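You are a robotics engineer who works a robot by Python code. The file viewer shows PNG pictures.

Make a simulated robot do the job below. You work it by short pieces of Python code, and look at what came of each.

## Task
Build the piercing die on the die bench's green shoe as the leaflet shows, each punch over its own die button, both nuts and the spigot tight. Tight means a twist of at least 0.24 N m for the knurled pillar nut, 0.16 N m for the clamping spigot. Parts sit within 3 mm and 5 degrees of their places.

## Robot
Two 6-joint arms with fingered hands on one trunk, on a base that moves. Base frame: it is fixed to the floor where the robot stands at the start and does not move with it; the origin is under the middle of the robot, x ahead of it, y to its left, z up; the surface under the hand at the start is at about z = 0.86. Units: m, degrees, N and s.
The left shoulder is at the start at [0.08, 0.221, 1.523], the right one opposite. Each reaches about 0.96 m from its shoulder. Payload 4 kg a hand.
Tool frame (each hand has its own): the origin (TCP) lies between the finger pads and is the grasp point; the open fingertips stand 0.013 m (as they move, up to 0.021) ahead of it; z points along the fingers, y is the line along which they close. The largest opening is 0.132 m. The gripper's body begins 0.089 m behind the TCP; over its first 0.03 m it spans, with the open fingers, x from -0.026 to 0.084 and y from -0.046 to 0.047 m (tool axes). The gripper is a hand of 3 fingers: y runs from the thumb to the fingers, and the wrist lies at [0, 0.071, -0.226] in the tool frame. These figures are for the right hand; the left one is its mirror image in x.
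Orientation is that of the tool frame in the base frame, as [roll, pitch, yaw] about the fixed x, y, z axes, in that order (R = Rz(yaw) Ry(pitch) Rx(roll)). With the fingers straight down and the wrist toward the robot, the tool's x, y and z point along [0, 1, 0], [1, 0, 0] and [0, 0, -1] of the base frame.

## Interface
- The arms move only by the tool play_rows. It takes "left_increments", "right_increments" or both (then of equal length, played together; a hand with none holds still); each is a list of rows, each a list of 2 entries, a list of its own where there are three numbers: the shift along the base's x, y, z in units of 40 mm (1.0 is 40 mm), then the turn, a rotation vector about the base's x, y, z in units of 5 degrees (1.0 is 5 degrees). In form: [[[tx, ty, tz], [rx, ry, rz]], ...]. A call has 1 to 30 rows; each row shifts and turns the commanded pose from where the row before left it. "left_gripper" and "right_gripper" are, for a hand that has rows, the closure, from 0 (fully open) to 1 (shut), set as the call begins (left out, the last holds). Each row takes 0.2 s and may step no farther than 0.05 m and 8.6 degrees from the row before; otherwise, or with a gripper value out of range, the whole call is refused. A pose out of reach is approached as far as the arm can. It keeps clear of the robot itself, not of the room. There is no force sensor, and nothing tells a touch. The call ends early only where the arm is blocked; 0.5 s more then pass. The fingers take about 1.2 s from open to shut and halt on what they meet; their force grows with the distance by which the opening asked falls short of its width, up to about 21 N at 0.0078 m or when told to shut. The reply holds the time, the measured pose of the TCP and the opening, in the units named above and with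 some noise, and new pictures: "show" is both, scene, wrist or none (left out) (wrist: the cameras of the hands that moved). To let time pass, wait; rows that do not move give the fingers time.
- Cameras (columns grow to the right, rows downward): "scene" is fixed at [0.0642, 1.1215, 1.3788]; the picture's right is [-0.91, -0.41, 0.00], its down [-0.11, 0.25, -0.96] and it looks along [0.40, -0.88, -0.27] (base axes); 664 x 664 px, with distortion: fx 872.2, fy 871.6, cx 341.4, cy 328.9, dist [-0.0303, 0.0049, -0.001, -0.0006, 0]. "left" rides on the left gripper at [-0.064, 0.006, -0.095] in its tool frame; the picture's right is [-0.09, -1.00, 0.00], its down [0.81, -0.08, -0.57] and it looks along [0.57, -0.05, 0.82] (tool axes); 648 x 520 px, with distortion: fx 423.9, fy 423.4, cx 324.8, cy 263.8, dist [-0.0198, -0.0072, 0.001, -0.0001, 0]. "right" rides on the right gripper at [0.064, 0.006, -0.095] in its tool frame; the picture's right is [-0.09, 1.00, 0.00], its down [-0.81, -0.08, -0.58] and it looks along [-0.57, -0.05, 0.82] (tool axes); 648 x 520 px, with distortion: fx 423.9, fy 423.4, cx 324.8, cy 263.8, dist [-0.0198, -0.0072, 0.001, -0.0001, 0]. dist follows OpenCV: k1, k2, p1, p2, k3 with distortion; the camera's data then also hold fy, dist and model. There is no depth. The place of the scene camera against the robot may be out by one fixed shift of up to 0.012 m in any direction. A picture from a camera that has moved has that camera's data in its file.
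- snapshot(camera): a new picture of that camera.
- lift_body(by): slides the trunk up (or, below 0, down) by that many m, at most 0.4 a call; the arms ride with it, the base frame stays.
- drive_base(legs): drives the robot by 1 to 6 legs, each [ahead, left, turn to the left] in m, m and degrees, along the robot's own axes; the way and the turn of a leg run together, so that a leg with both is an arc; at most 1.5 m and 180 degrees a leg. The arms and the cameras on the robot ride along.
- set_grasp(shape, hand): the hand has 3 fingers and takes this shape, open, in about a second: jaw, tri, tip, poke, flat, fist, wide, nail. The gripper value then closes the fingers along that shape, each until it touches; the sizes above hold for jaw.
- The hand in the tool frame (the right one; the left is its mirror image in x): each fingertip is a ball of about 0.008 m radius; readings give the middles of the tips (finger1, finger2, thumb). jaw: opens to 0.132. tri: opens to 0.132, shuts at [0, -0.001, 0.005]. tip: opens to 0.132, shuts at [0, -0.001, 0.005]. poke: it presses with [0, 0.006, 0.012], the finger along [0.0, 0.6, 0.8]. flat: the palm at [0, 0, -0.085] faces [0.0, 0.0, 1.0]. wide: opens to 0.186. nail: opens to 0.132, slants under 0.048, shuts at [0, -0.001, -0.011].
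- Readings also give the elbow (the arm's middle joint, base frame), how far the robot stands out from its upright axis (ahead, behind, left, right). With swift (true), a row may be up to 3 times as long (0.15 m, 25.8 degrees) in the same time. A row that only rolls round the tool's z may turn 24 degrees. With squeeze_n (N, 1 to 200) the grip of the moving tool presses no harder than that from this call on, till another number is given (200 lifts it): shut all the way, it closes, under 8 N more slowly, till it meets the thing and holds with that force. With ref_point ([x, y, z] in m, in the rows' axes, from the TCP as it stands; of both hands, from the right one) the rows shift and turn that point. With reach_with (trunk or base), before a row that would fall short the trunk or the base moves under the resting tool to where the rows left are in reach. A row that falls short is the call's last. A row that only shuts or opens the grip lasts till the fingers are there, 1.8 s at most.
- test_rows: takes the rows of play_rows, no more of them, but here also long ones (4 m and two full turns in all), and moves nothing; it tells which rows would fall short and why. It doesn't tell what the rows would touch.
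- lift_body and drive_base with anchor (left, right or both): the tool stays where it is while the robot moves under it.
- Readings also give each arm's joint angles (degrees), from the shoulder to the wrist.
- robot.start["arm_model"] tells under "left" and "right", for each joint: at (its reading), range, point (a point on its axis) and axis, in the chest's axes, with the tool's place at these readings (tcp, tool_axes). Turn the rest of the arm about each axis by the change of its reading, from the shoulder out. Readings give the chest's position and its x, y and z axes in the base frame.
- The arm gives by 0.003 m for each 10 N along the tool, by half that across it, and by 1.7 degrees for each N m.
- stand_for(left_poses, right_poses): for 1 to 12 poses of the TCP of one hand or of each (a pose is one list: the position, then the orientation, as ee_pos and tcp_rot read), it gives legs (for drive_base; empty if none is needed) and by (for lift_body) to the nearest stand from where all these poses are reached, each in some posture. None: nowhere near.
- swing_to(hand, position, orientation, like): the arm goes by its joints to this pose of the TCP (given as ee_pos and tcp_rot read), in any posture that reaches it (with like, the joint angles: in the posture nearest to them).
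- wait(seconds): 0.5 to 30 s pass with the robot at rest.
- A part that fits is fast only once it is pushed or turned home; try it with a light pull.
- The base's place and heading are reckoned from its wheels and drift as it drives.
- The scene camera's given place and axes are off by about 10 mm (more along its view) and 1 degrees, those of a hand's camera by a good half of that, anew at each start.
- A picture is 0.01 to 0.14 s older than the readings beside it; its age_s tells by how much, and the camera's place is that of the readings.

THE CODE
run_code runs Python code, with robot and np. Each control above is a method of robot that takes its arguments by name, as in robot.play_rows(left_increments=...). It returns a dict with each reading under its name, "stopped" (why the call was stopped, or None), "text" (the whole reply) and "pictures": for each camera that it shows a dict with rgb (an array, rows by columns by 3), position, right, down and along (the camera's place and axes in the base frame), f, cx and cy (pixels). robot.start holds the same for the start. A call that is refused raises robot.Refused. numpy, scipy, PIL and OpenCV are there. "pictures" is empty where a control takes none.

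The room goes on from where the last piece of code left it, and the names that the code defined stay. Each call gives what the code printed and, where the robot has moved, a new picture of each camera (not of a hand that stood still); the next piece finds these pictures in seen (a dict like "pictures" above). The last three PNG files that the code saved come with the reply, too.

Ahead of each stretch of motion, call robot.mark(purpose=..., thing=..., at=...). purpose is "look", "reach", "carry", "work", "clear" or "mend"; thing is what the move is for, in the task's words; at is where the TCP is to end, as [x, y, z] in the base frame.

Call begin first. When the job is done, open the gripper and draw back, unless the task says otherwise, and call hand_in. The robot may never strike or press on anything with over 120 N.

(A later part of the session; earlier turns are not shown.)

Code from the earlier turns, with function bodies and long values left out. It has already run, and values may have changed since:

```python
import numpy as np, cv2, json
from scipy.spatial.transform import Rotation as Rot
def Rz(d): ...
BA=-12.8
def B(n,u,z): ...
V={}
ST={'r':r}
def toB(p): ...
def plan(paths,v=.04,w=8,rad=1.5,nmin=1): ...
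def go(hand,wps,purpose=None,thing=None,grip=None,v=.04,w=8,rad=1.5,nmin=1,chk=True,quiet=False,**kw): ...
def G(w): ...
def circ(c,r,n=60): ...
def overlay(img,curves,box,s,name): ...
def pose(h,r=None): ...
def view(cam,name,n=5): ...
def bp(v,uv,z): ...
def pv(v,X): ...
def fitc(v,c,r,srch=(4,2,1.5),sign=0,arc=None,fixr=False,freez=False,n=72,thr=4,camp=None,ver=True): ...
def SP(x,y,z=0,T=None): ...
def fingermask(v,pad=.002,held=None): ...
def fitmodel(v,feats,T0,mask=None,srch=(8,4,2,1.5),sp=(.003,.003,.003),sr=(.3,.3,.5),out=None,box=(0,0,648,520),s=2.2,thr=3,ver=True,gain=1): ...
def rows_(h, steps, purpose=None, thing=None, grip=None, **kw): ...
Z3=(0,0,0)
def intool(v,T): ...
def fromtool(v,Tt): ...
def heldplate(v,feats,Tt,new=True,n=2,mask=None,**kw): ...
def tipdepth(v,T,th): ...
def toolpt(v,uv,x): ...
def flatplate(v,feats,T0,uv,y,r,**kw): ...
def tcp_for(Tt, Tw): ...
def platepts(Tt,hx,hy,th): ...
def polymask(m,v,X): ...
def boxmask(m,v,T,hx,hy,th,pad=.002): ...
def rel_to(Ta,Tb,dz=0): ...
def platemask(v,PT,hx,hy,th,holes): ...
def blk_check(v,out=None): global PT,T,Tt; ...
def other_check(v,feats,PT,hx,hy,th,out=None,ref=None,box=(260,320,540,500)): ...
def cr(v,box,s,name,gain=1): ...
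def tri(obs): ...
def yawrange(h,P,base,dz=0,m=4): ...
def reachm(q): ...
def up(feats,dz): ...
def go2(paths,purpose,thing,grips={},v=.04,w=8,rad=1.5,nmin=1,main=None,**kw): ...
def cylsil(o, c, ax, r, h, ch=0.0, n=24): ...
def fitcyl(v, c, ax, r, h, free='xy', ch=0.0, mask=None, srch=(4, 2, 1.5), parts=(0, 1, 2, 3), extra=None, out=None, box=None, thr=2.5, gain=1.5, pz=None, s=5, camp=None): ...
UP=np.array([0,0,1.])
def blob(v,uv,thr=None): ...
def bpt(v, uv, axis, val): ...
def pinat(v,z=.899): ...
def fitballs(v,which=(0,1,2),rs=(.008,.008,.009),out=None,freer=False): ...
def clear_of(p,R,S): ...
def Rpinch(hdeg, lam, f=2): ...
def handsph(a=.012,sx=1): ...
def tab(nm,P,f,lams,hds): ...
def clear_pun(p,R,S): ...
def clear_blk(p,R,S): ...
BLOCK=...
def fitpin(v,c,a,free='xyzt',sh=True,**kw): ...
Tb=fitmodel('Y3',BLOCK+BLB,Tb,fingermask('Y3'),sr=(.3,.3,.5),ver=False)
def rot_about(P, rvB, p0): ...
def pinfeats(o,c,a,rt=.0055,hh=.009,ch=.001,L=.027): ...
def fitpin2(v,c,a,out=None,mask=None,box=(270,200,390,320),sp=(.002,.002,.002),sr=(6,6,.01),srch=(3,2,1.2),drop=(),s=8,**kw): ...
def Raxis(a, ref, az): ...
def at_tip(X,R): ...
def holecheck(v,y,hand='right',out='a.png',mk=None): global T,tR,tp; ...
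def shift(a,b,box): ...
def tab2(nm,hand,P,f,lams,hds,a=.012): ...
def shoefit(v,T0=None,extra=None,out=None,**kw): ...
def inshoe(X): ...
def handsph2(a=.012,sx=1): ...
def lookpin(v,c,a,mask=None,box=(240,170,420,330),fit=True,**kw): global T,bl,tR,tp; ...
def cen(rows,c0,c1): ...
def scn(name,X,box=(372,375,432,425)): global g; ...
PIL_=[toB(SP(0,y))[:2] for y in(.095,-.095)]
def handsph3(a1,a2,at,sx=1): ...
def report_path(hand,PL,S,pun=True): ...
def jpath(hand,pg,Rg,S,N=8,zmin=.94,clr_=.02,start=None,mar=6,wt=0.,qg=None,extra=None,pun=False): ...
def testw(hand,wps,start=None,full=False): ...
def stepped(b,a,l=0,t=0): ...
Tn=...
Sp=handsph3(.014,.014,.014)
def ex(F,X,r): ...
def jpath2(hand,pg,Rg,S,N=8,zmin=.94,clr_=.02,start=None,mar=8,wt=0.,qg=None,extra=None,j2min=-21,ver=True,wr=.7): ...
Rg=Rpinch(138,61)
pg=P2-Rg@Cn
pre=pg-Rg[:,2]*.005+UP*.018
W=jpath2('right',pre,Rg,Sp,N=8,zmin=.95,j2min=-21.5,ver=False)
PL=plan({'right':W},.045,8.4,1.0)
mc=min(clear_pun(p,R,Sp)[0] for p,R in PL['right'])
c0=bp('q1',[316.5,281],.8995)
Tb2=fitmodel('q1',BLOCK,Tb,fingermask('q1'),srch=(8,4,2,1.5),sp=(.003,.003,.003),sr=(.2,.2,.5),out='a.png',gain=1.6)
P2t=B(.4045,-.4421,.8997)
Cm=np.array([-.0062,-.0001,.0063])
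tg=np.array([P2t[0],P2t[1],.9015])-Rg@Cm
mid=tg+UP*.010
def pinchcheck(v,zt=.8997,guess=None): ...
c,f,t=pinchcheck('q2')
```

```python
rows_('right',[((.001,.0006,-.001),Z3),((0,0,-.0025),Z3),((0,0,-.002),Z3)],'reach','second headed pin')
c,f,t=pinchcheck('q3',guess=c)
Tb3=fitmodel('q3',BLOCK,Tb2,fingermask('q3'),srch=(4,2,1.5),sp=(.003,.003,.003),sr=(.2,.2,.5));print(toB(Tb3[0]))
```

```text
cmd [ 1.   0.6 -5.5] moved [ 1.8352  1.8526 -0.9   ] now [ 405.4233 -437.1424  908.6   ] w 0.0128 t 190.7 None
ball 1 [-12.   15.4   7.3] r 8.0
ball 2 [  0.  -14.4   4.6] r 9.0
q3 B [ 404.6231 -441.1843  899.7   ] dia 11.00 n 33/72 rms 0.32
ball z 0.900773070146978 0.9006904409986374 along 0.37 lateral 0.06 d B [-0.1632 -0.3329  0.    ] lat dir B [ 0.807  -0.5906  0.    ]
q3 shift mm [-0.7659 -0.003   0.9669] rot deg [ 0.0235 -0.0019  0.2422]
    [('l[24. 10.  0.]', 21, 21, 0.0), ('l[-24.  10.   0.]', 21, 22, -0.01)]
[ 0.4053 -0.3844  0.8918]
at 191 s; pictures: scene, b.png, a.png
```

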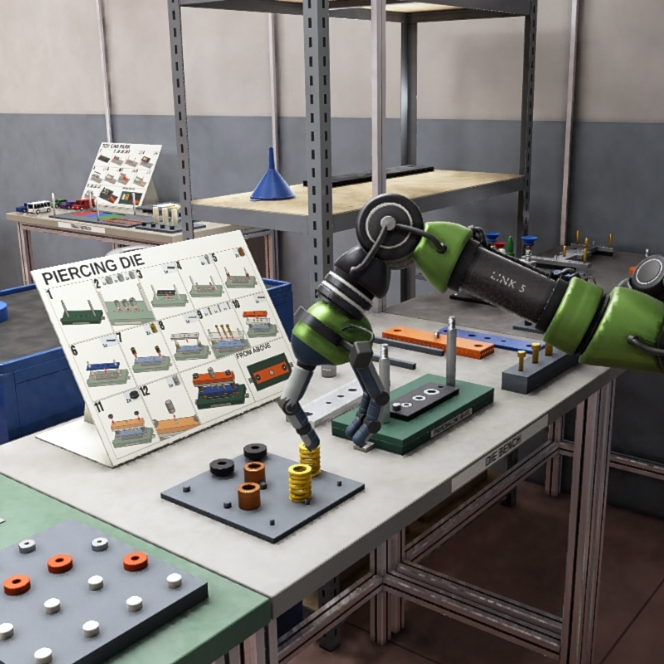

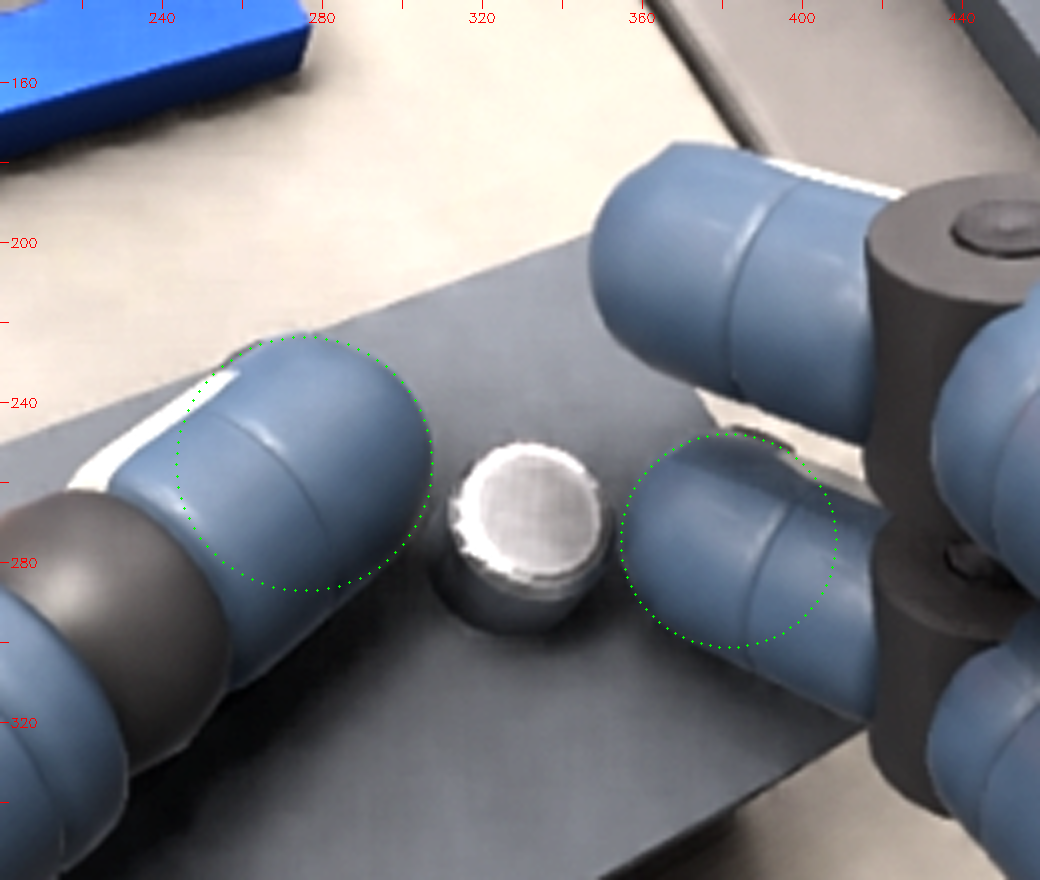

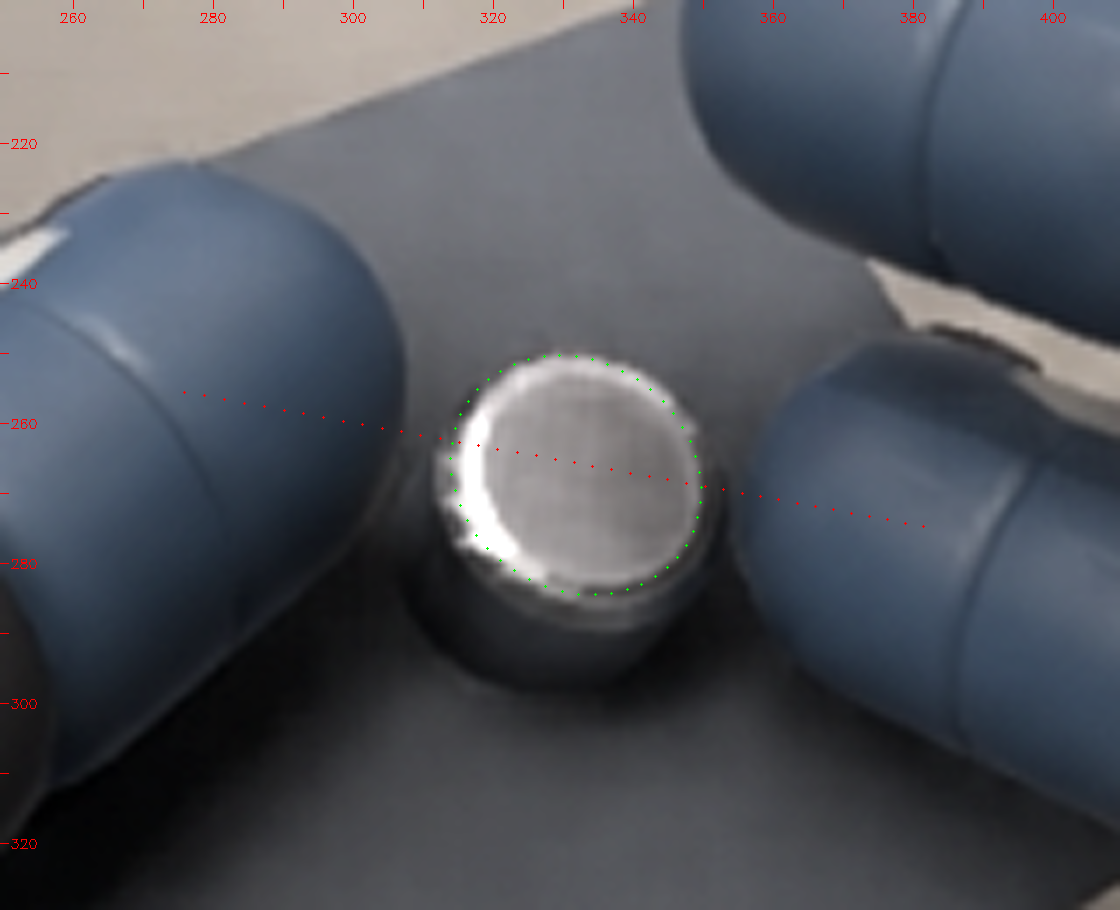

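```python
rows_('right',[(Z3,Z3)]*6,'reach','second headed pin',grip=1,squeeze_n=6)
c,f,t=pinchcheck('q4',zt=.9005,guess=c)
Tb4=fitmodel('q4',BLOCK,Tb3,fingermask('q4'),srch=(4,2,1.5),sp=(.003,.003,.003),sr=(.2,.2,.5));print(toB(Tb4[0]));print(ST['r']['right_fingertips'])
```

```text
cmd [0 0 0] moved [ 0.0619 -1.6267 -1.6   ] now [ 405.4852 -438.7691  907.    ] w 0.0031 t 192.2 None
ball 1 [-12.   13.4   7.5] r 8.0
ball 2 [ 0.  -9.5  4.8] r 9.0
q4 B [ 405.1317 -440.1611  900.5   ] dia 11.00 n 13/72 rms 0.28
ball z 0.8972716529083481 0.8995090169348029 along -1.95 lateral 0.15 d B [1.3185 1.4503 0.    ] lat dir B [ 0.7878 -0.6159  0.    ]
q4 shift mm [-0.1334  0.0005 -2.0337] rot deg [ 0.0125  0.004  -0.1011]
    [('l[24. 10.  0.]', 28, 28, 0.0), ('l[-24.  10.   0.]', 19, 20, 0.01)]
[ 0.4052 -0.3844  0.8897]
[[0.0119, 0.004, 0.0036], [-0.0116, 0.0131, 0.0055], [-0.0003, -0.0089, 0.0032]]
at 192 s; pictures: scene, right, b.png, a.png
```

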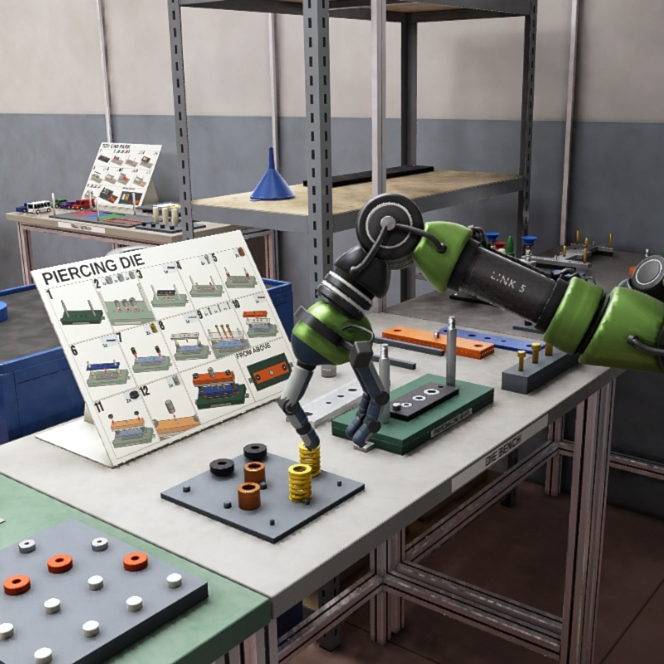

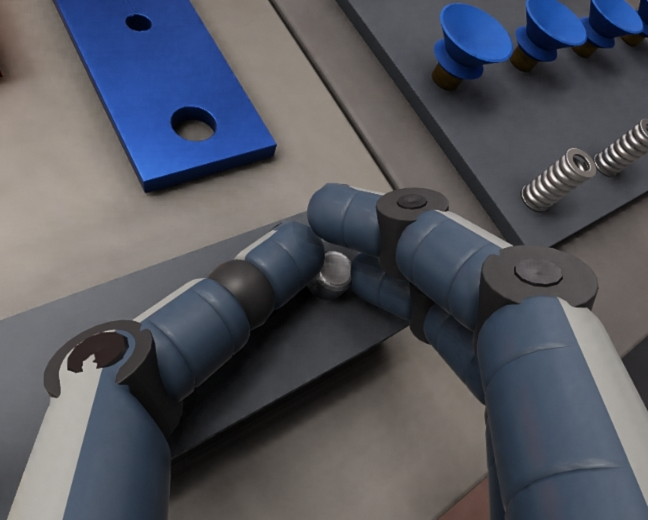

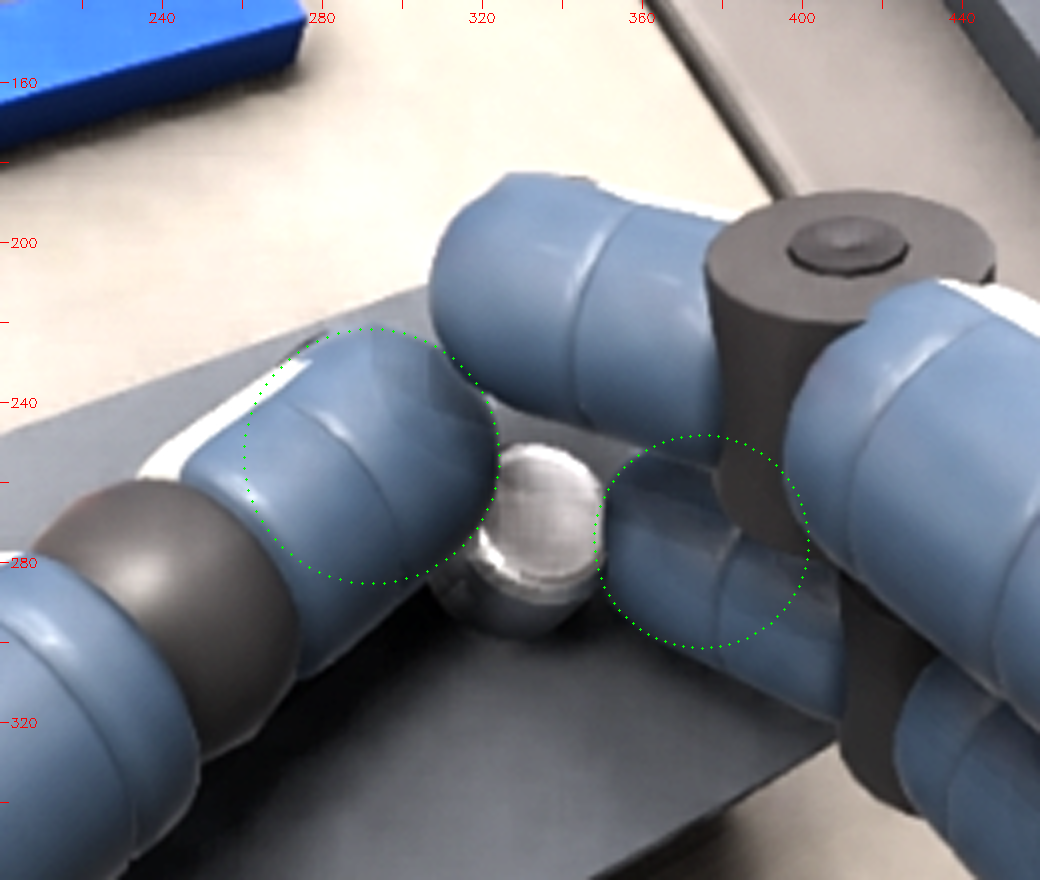

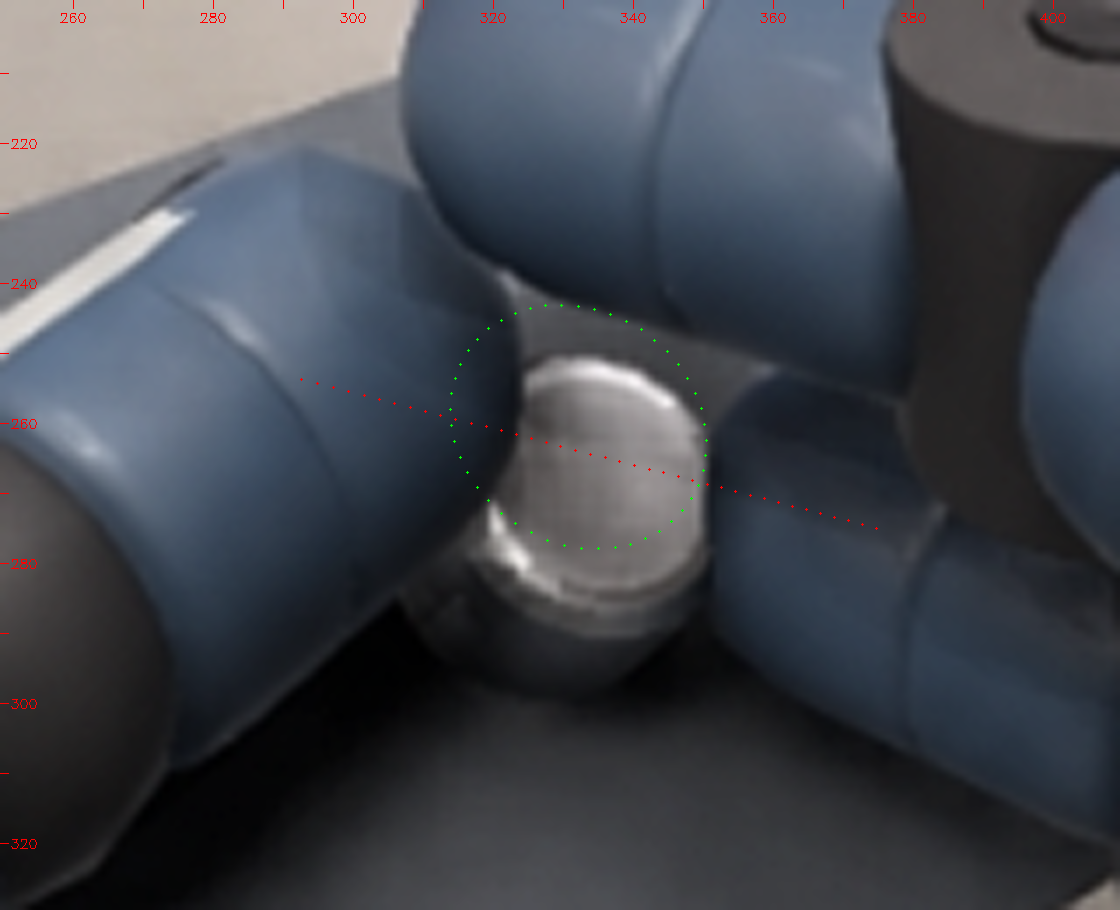

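```python
rows_('right',[((0,0,.002),Z3),((0,0,.003),Z3),((0,0,.003),Z3),((0,0,.003),Z3),((0,0,.002),Z3)],'carry','second headed pin')
view('right','q5',6);cr('q5',(250,200,410,330),7,'a.png',1.5);bl=fitballs('q5',(0,1,2));print(ST['r']['right_fingertips'])
```

```text
cmd [ 0.  0. 13.] moved [-0.5673  0.6915  8.4   ] now [ 404.9179 -438.0776  915.4   ] w 0.0025 t 193.6 None
ball 0 [12.   5.8  5. ] r 8.0
ball 1 [-12.   12.6   7.6] r 8.0
ball 2 [  0.  -10.7   5.7] r 9.0
[[0.0119, 0.0059, 0.0042], [-0.0116, 0.0131, 0.0055], [-0.0001, -0.01, 0.0039]]
at 194 s; pictures: scene, right, a.png
```

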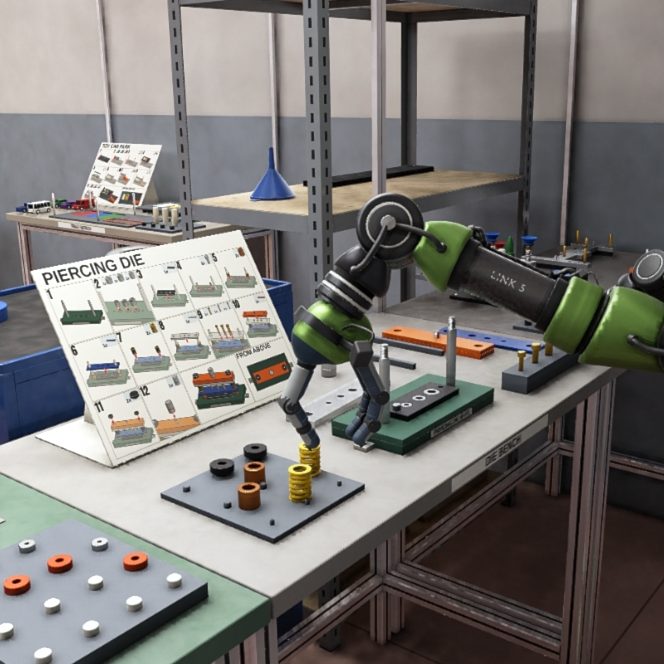

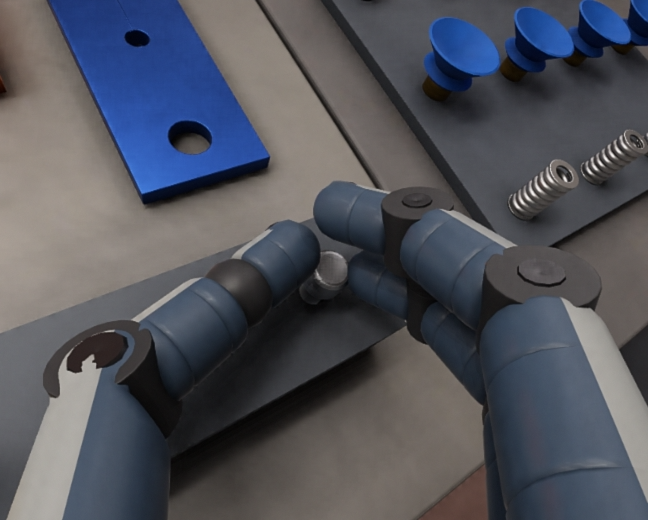

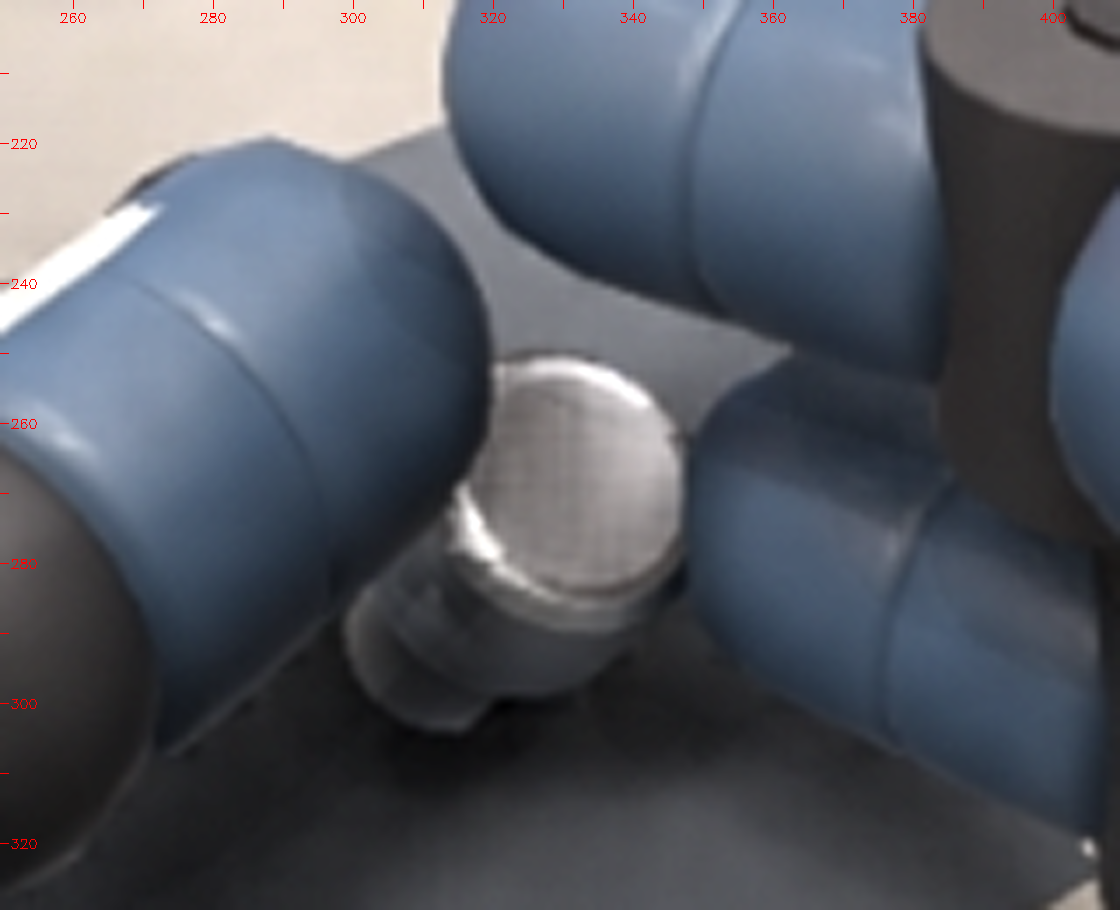

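```python
rows_('right',[((0,0,.002),Z3),((0,0,.003),Z3),((0,0,.003),Z3),((0,0,.003),Z3),((0,0,.002),Z3)],'carry','second headed pin')
view('right','q6',6);cr('q6',(250,200,410,330),7,'a.png',1.5);bl=fitballs('q6',(0,1,2));print(ST['r']['right_fingertips'])
```

```text
cmd [ 0.  0. 13.] moved [ 1.2499 -0.5364 14.4   ] now [ 406.1678 -438.614   929.8   ] w 0.0025 t 194.9 None
ball 0 [12.   5.9  5.1] r 8.0
ball 1 [-12.   12.5   7.7] r 8.0
ball 2 [  0.  -10.8   5.7] r 9.0
[[0.0119, 0.0059, 0.0042], [-0.0116, 0.0131, 0.0055], [-0.0001, -0.01, 0.0039]]
at 195 s; pictures: scene, right, a.png
```

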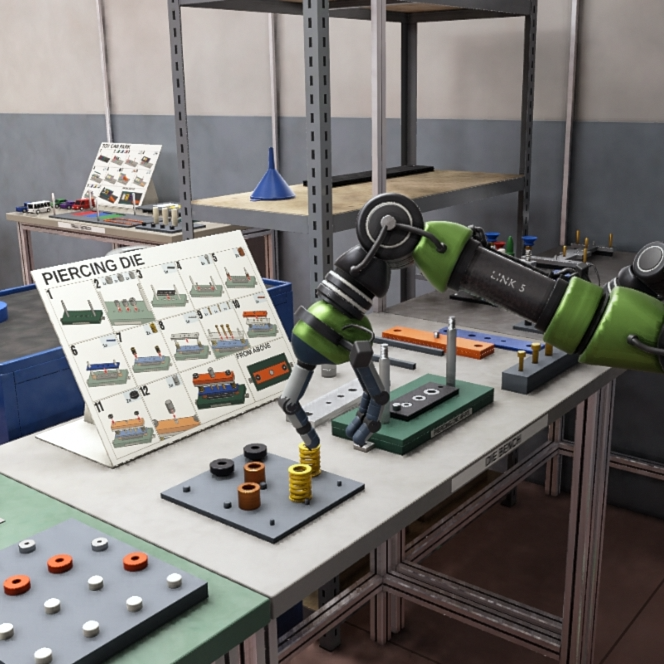

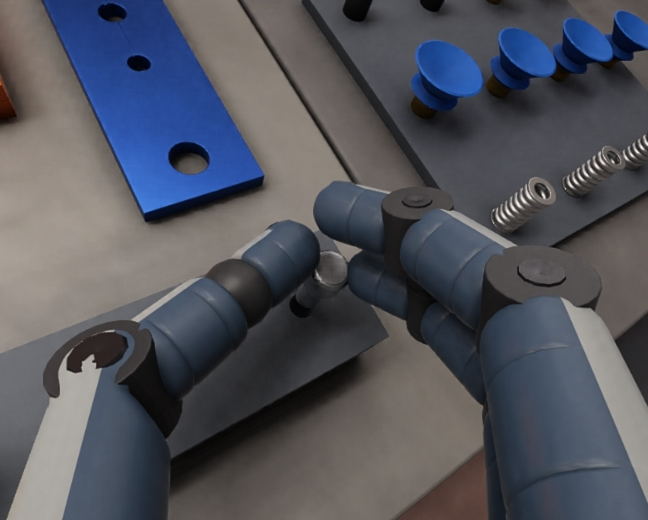

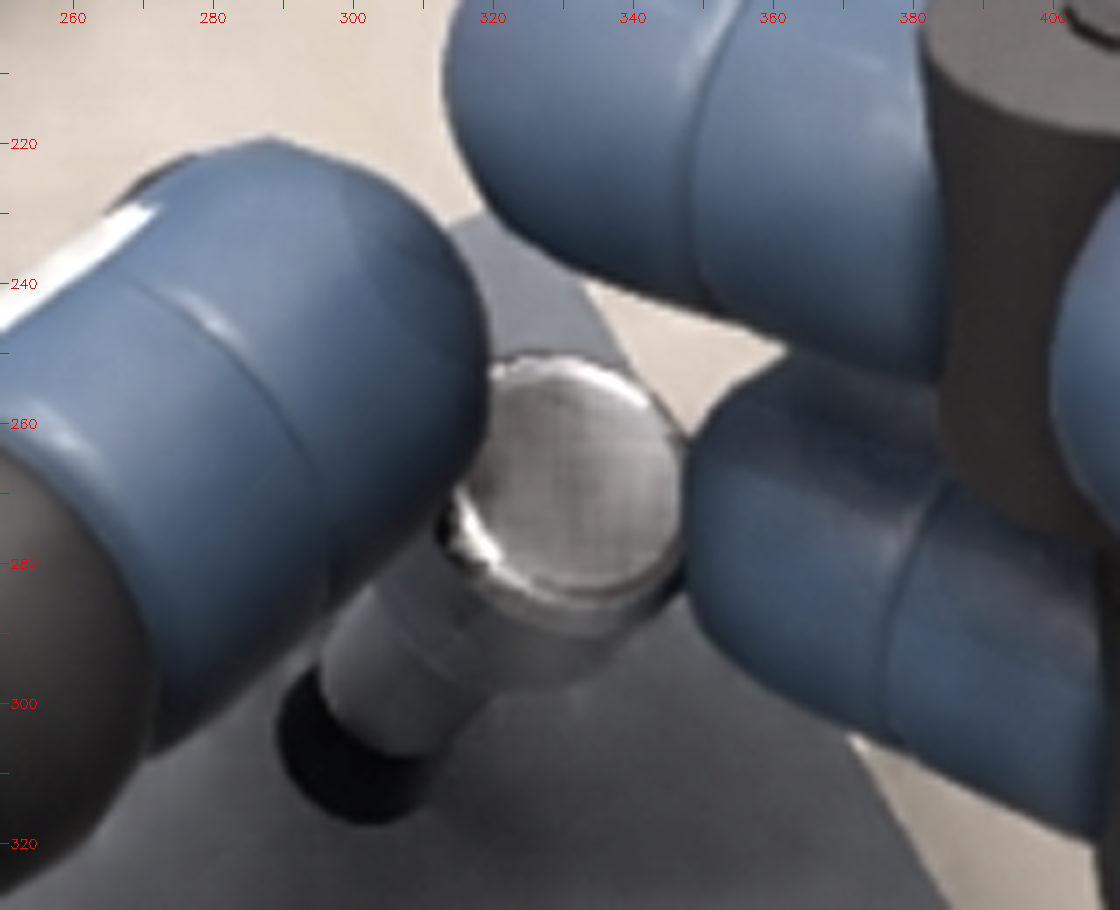

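```python
tp,tR=V['q6']['tt'];c0=bp('q6',[330,267.5],.8987+(.9298-.907));print(toB(c0),tR.T@(c0-tp)*1000)
mk=np.zeros((520,648),np.uint8)
cv2.fillPoly(mk,[np.array([[250,200],[322,230],[321,262],[313,276],[296,292],[250,330]])],1)
cv2.fillPoly(mk,[np.array([[400,240],[362,246],[345,260],[346,290],[400,330]])],1)
c,a=fitpin2('q6',c0,UP,out='a.png',mask=mk,box=(270,230,370,330),sp=(.002,.002,.0007),s=10)
pin_top=tR.T@(c-tp);pin_a=tR.T@a;pin_tip=pin_top-pin_a*.027
Sh=handsph3(.0059,.0125,.0108)
p0,R0=pose('right')
H2=SP(0,-.063,.010,Tn)
print(toB(H2),PIL_)
pts=[B(.425,-.42,.925),B(.44,-.36,.932),B(.44,-.2,.932),B(.435,-.11,.915),B(.45,-.06,.905),H2+B(-.008,.004,.008),H2+B(0,0,.005)]
W=[(X-R0@pin_tip,R0) for X in pts]
PL=plan({'right':W},.02,5,1.2);report_path('right',PL,Sh);print(testw('right',W))
```

```text
[ 0.4047 -0.4429  0.9215] [-7.1913  0.357   6.5884]
q6 shift mm [0.0834 0.3504 0.4831] rot deg [-0.2227  0.2376  0.    ]
    [('top', 13, 19, -0.26), ('chamf', 8, 10, -0.18), ('under', 11, 13, 0.04), ('l[-6. -0. -5.]', 8, 8, -0.0), ('l[ -4.  -0. -17.]', 9, 20, -0.02), ('tip', 7, 8, -0.29)]
q6 top B [ 404.1933 -442.5259  922.6949] axis B [-0.0204 -0.0463  0.9987] | tool top [-6.5505  0.7557  5.474 ] axis [ 0.7775  0.419  -0.4689] tip [-27.544  -10.5586  18.1333]
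[ 0.4831 -0.0641  0.8938] [array([0.4898, 0.0926]), array([ 0.4834, -0.0972])]
right 24 margins [39, 38, 36, 35, 34, 34, 34, 33, 33, 34, 34, 34, 35, 36, 37, 39, 41, 39, 36, 33, 31, 29, 29, 30, 31] end [-29.   3.   0.  87. -37. -50. 141.]
pil [254, 248, 235, 220, 202, 184, 166, 149, 134, 118, 103, 89, 74, 58, 45, 35, 30, 27, 24, 20, 17, 17, 17, 13, 8]
zmin [0.915, 0.921, 0.933, 0.942, 0.947, 0.949, 0.95, 0.951, 0.951, 0.951, 0.951, 0.951, 0.951, 0.951, 0.95, 0.947, 0.944, 0.94, 0.936, 0.933, 0.929, 0.926, 0.922, 0.92, 0.918]
pun [30, 27, 24, 25, 27, 30, 33, 30, 27, 30, 29, 27, 32, 28, 26, 31, 42, 57, 74, 91, 109, 124, 133, 135, 134]
max joint step [4. 3. 0. 3. 5. 1. 6.] j6 [-47. -47. -47. -47. -46. -45. -44. -43. -43. -43. -43. -44. -45. -46. -48. -49. -50. -51. -52. -53. -53. -53. -52. -51. -50.]
every row is in reach
at 195 s; pictures: scene, a.png
```

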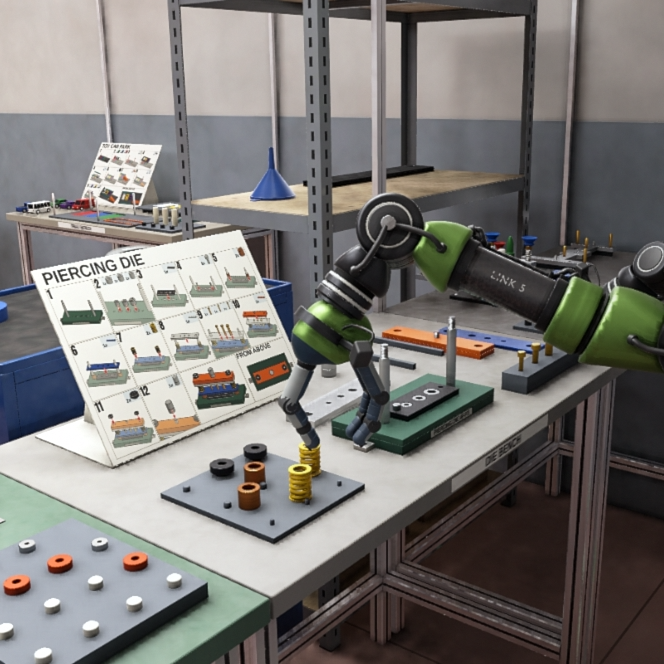

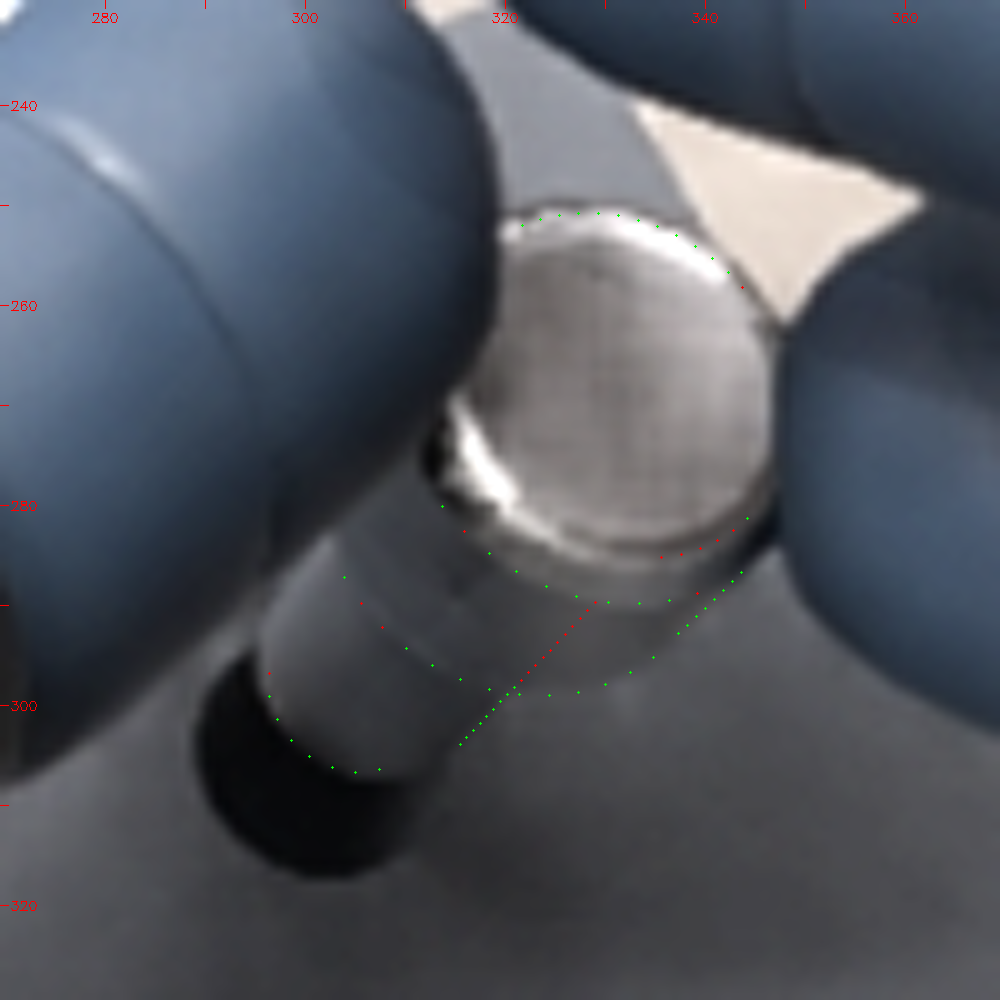

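```python
R1=Rot.align_vectors([UP],[R0@pin_a])[0].as_matrix()@R0
pts=[B(.42,-.425,.925),B(.44,-.36,.932),B(.44,-.2,.932),B(.435,-.11,.916),B(.45,-.06,.907),H2+B(-.010,.004,.009),H2+B(-.002,.001,.006)]
W=[(X-(R0 if i==0 else R1)@pin_tip,R0 if i==0 else R1) for i,X in enumerate(pts)]
PL=plan({'right':W},.018,5,1.2);report_path('right',PL,Sh)
go('right',W,'carry','second headed pin',v=.018,w=5,rad=1.2)
view('right','q7',6);cr('q7',(250,200,410,330),7,'a.png',1.5);print(ST['r']['right_fingertips'])
```

```text
right 26 margins [39, 38, 36, 35, 34, 34, 34, 34, 34, 34, 34, 35, 35, 36, 37, 38, 39, 41, 42, 39, 36, 34, 32, 31, 31, 31, 32] end [-30.   4.   0.  86. -38. -53. 140.]
pil [254, 249, 239, 225, 208, 190, 172, 155, 140, 126, 113, 99, 86, 74, 60, 47, 36, 31, 28, 25, 22, 20, 17, 19, 19, 15, 11]
zmin [0.915, 0.921, 0.934, 0.943, 0.947, 0.948, 0.95, 0.95, 0.951, 0.951, 0.951, 0.951, 0.951, 0.951, 0.951, 0.95, 0.948, 0.946, 0.942, 0.939, 0.936, 0.933, 0.93, 0.927, 0.923, 0.92, 0.918]
pun [30, 28, 27, 27, 26, 27, 30, 32, 30, 28, 32, 30, 28, 32, 30, 27, 30, 38, 50, 65, 81, 97, 114, 128, 135, 138, 137]
max joint step [4. 2. 0. 3. 5. 1. 6.] j6 [-47. -47. -47. -47. -46. -45. -45. -45. -44. -44. -45. -45. -46. -47. -49. -50. -51. -52. -53. -54. -55. -56. -56. -56. -55. -54. -53.]
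right B [ 0.4816 -0.0585  0.9328] byaw 5.43 z [ 0.6394 -0.6099 -0.4681] w 0.0002 [-30.0, 4.9, 0.0, 84.4, -38.2, -52.0, 141.0]
t 201.6 stopped None base [-0.1343, -0.0229, -0.9] chest z 1.4827
  err mm [-0.4802  0.2313 -1.2752] deg [-0.065   0.0091 -0.0332]
[[0.0119, 0.004, 0.0046], [-0.0121, 0.0053, 0.0046], [-0.0005, -0.0057, 0.0028]]
at 202 s; pictures: scene, right, a.png
```

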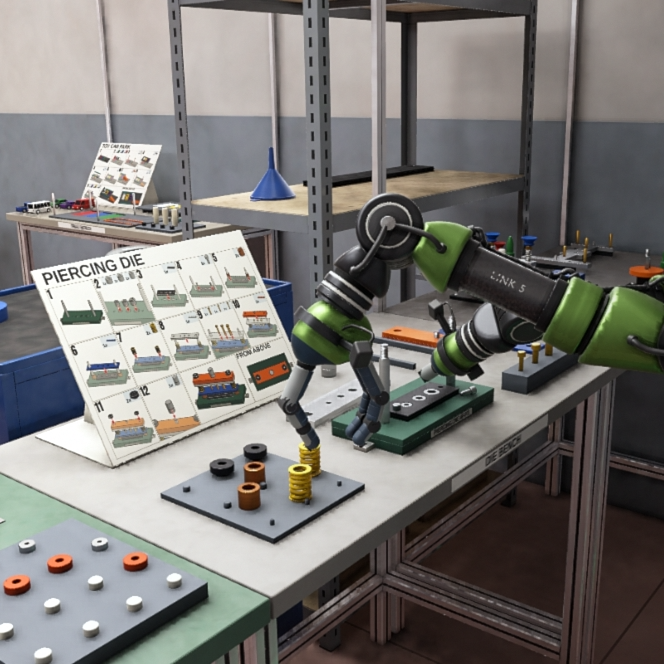

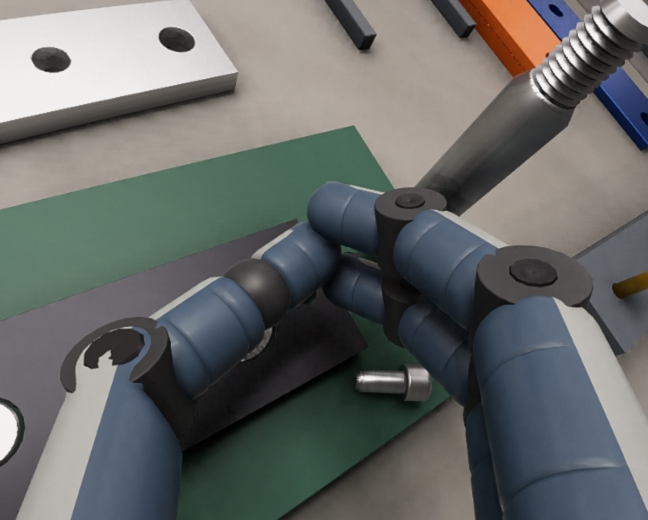

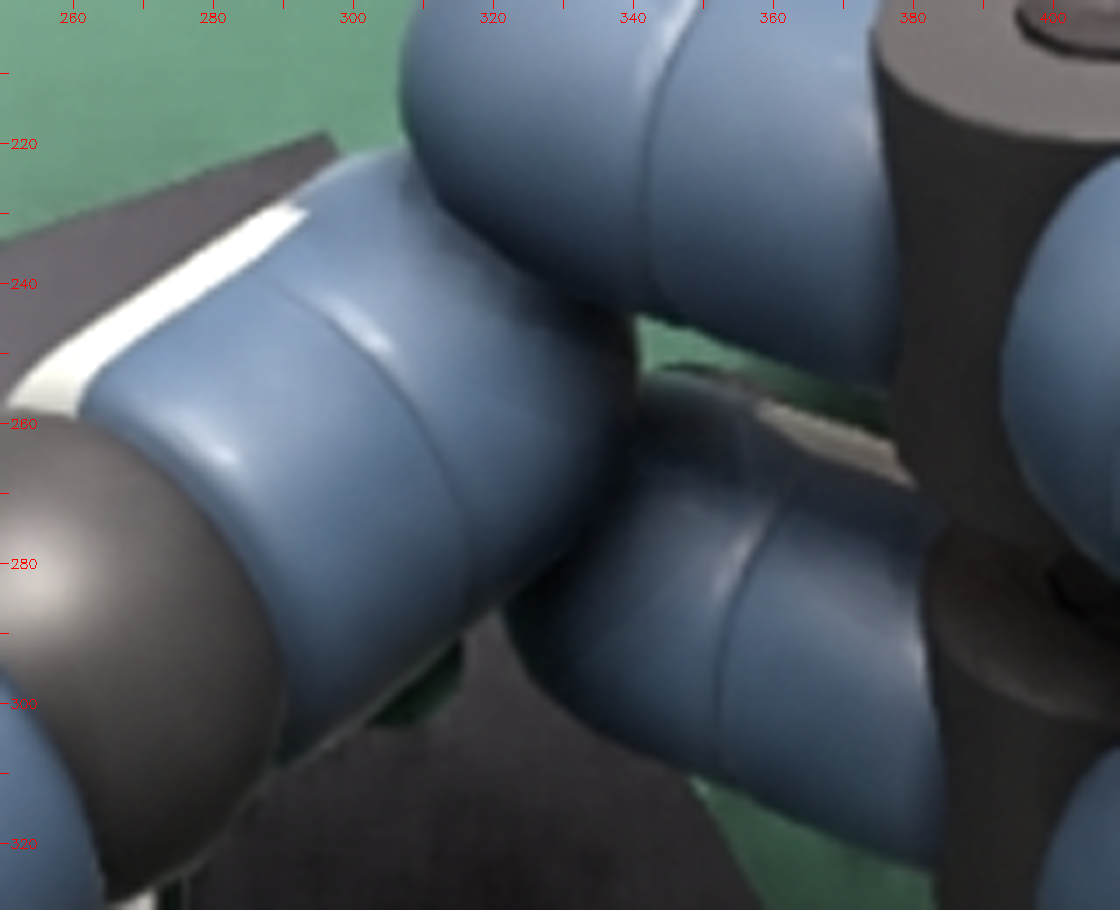

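```python
import linecache
ks=sorted([k for k in linecache.cache if k.startswith('code')],key=lambda s:int(s[4:]))
print(ks[-40:])
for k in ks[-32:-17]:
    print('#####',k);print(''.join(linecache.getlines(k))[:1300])
cr('q7',(330,330,470,430),8,'a.png',1.5)
```

```text
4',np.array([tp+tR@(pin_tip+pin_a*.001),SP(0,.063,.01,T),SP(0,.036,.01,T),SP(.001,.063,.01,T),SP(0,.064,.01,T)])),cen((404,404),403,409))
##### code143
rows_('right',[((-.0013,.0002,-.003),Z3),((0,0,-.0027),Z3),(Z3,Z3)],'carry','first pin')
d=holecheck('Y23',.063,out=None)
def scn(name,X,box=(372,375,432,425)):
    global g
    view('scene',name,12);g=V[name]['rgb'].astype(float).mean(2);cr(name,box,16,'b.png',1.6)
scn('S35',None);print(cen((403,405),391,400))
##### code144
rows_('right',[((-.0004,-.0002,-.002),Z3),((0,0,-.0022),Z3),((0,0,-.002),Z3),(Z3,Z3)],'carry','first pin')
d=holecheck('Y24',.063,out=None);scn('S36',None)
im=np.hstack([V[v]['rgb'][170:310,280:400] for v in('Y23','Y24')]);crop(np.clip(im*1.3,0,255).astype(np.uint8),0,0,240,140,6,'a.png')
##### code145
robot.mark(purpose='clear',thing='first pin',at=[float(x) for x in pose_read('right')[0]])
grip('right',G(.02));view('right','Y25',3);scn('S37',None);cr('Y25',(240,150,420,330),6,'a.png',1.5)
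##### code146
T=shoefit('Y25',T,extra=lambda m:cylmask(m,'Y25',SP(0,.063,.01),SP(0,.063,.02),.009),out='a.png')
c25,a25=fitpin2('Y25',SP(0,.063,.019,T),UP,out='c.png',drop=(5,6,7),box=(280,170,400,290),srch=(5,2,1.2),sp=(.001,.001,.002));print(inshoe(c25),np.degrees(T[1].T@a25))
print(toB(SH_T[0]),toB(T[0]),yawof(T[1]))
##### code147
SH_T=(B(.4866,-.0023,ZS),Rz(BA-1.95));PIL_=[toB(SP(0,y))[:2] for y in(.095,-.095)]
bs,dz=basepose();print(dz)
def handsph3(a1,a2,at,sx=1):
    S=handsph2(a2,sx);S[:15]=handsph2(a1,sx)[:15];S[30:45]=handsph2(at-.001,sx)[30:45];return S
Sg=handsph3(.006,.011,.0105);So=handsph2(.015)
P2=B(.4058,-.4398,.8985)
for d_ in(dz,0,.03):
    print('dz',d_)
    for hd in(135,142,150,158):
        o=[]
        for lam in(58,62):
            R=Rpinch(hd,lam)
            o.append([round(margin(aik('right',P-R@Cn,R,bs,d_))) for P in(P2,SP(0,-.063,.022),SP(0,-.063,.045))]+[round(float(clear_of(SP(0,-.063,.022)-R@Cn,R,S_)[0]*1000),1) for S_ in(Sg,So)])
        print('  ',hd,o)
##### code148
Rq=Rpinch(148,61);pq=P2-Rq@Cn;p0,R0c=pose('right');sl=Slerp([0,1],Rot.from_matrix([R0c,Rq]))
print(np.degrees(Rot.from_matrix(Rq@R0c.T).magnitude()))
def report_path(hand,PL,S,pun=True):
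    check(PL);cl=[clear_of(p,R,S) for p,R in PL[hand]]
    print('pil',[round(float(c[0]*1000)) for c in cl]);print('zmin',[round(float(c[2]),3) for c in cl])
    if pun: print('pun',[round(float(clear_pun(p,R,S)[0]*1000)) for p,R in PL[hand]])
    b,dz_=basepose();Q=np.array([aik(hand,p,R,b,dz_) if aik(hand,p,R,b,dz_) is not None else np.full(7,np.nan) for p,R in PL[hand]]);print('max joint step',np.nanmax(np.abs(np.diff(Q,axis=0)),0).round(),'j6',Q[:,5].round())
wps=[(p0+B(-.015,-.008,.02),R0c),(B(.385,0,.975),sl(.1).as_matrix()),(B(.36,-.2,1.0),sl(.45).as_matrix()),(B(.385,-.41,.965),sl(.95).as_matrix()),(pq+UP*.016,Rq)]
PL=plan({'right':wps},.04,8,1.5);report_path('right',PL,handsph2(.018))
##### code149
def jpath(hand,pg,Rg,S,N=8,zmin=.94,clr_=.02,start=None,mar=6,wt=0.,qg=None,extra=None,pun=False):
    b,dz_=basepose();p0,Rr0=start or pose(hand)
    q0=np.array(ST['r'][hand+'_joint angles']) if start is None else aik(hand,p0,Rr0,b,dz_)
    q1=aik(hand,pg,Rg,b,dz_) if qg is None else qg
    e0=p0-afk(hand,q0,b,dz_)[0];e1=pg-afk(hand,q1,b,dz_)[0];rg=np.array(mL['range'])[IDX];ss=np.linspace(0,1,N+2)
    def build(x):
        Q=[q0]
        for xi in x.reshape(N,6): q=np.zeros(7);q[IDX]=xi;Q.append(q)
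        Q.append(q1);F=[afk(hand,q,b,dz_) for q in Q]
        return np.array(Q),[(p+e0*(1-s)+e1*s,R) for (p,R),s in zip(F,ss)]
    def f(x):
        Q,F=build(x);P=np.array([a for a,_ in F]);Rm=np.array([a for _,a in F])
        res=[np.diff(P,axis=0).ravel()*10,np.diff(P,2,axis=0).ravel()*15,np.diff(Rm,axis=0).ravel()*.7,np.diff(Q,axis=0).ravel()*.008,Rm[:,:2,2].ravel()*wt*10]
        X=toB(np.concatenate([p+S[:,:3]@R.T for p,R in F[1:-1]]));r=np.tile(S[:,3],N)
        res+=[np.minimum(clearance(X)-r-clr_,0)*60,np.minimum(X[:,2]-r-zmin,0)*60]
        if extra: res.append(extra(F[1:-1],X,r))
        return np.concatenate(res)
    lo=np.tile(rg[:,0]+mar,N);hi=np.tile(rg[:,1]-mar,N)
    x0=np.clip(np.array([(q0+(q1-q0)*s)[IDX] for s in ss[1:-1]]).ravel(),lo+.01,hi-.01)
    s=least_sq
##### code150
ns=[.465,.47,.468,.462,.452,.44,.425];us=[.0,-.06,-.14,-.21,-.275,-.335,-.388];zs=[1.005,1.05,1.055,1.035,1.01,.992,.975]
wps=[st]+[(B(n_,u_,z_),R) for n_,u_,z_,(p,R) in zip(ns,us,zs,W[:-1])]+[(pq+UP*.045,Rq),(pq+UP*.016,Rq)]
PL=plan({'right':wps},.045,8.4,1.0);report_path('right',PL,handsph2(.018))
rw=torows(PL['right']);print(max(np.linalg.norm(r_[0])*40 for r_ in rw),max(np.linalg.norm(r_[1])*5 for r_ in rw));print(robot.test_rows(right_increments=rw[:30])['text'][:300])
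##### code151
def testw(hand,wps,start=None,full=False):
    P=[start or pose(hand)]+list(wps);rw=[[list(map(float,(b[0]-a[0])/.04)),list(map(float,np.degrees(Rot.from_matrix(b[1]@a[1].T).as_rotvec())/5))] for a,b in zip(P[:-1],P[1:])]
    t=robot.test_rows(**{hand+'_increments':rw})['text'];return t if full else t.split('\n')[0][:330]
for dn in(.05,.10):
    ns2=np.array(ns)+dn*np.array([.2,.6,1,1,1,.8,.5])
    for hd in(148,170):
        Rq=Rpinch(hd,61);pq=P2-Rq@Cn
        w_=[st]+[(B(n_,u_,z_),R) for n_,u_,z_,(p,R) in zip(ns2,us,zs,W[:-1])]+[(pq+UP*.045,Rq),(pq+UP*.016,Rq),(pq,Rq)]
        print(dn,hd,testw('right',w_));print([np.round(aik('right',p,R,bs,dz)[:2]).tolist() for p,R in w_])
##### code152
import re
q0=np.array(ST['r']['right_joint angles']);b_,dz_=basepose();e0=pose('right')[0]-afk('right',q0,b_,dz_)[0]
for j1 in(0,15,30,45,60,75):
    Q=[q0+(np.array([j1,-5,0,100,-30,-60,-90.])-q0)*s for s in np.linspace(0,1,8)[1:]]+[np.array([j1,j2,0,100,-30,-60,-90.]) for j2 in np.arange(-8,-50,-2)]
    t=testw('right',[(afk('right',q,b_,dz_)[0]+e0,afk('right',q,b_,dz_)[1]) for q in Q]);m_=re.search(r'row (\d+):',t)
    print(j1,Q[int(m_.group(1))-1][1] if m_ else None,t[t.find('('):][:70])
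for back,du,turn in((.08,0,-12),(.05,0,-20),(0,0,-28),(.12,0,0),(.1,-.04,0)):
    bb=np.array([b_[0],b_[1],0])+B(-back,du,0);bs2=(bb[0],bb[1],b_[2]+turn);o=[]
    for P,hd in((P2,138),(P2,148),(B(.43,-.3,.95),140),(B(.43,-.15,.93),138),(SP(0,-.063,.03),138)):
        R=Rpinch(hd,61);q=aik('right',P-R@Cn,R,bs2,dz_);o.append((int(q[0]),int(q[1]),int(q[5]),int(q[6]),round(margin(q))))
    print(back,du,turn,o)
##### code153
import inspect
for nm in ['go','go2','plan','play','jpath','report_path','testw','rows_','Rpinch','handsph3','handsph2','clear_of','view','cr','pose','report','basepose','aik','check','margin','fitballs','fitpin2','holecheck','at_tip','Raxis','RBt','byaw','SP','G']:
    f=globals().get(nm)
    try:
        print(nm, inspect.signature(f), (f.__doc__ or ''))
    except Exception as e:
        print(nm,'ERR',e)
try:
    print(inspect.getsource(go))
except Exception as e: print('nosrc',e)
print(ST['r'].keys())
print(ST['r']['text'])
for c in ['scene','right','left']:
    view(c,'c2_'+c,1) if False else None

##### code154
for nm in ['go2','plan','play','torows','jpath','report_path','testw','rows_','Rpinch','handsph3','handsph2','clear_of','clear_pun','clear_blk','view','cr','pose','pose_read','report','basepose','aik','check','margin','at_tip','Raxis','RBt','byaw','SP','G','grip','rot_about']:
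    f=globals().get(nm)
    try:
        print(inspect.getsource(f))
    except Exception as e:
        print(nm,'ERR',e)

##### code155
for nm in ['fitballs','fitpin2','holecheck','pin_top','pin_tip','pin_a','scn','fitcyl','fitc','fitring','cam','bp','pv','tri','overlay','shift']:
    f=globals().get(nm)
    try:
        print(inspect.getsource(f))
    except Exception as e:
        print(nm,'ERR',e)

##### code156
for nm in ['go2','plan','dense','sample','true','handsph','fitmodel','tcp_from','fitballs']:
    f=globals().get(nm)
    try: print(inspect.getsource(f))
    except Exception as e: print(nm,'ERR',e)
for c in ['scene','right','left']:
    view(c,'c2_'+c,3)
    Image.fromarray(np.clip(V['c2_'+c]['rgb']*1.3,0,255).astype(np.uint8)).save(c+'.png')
at 202 s; pictures: a.png
```

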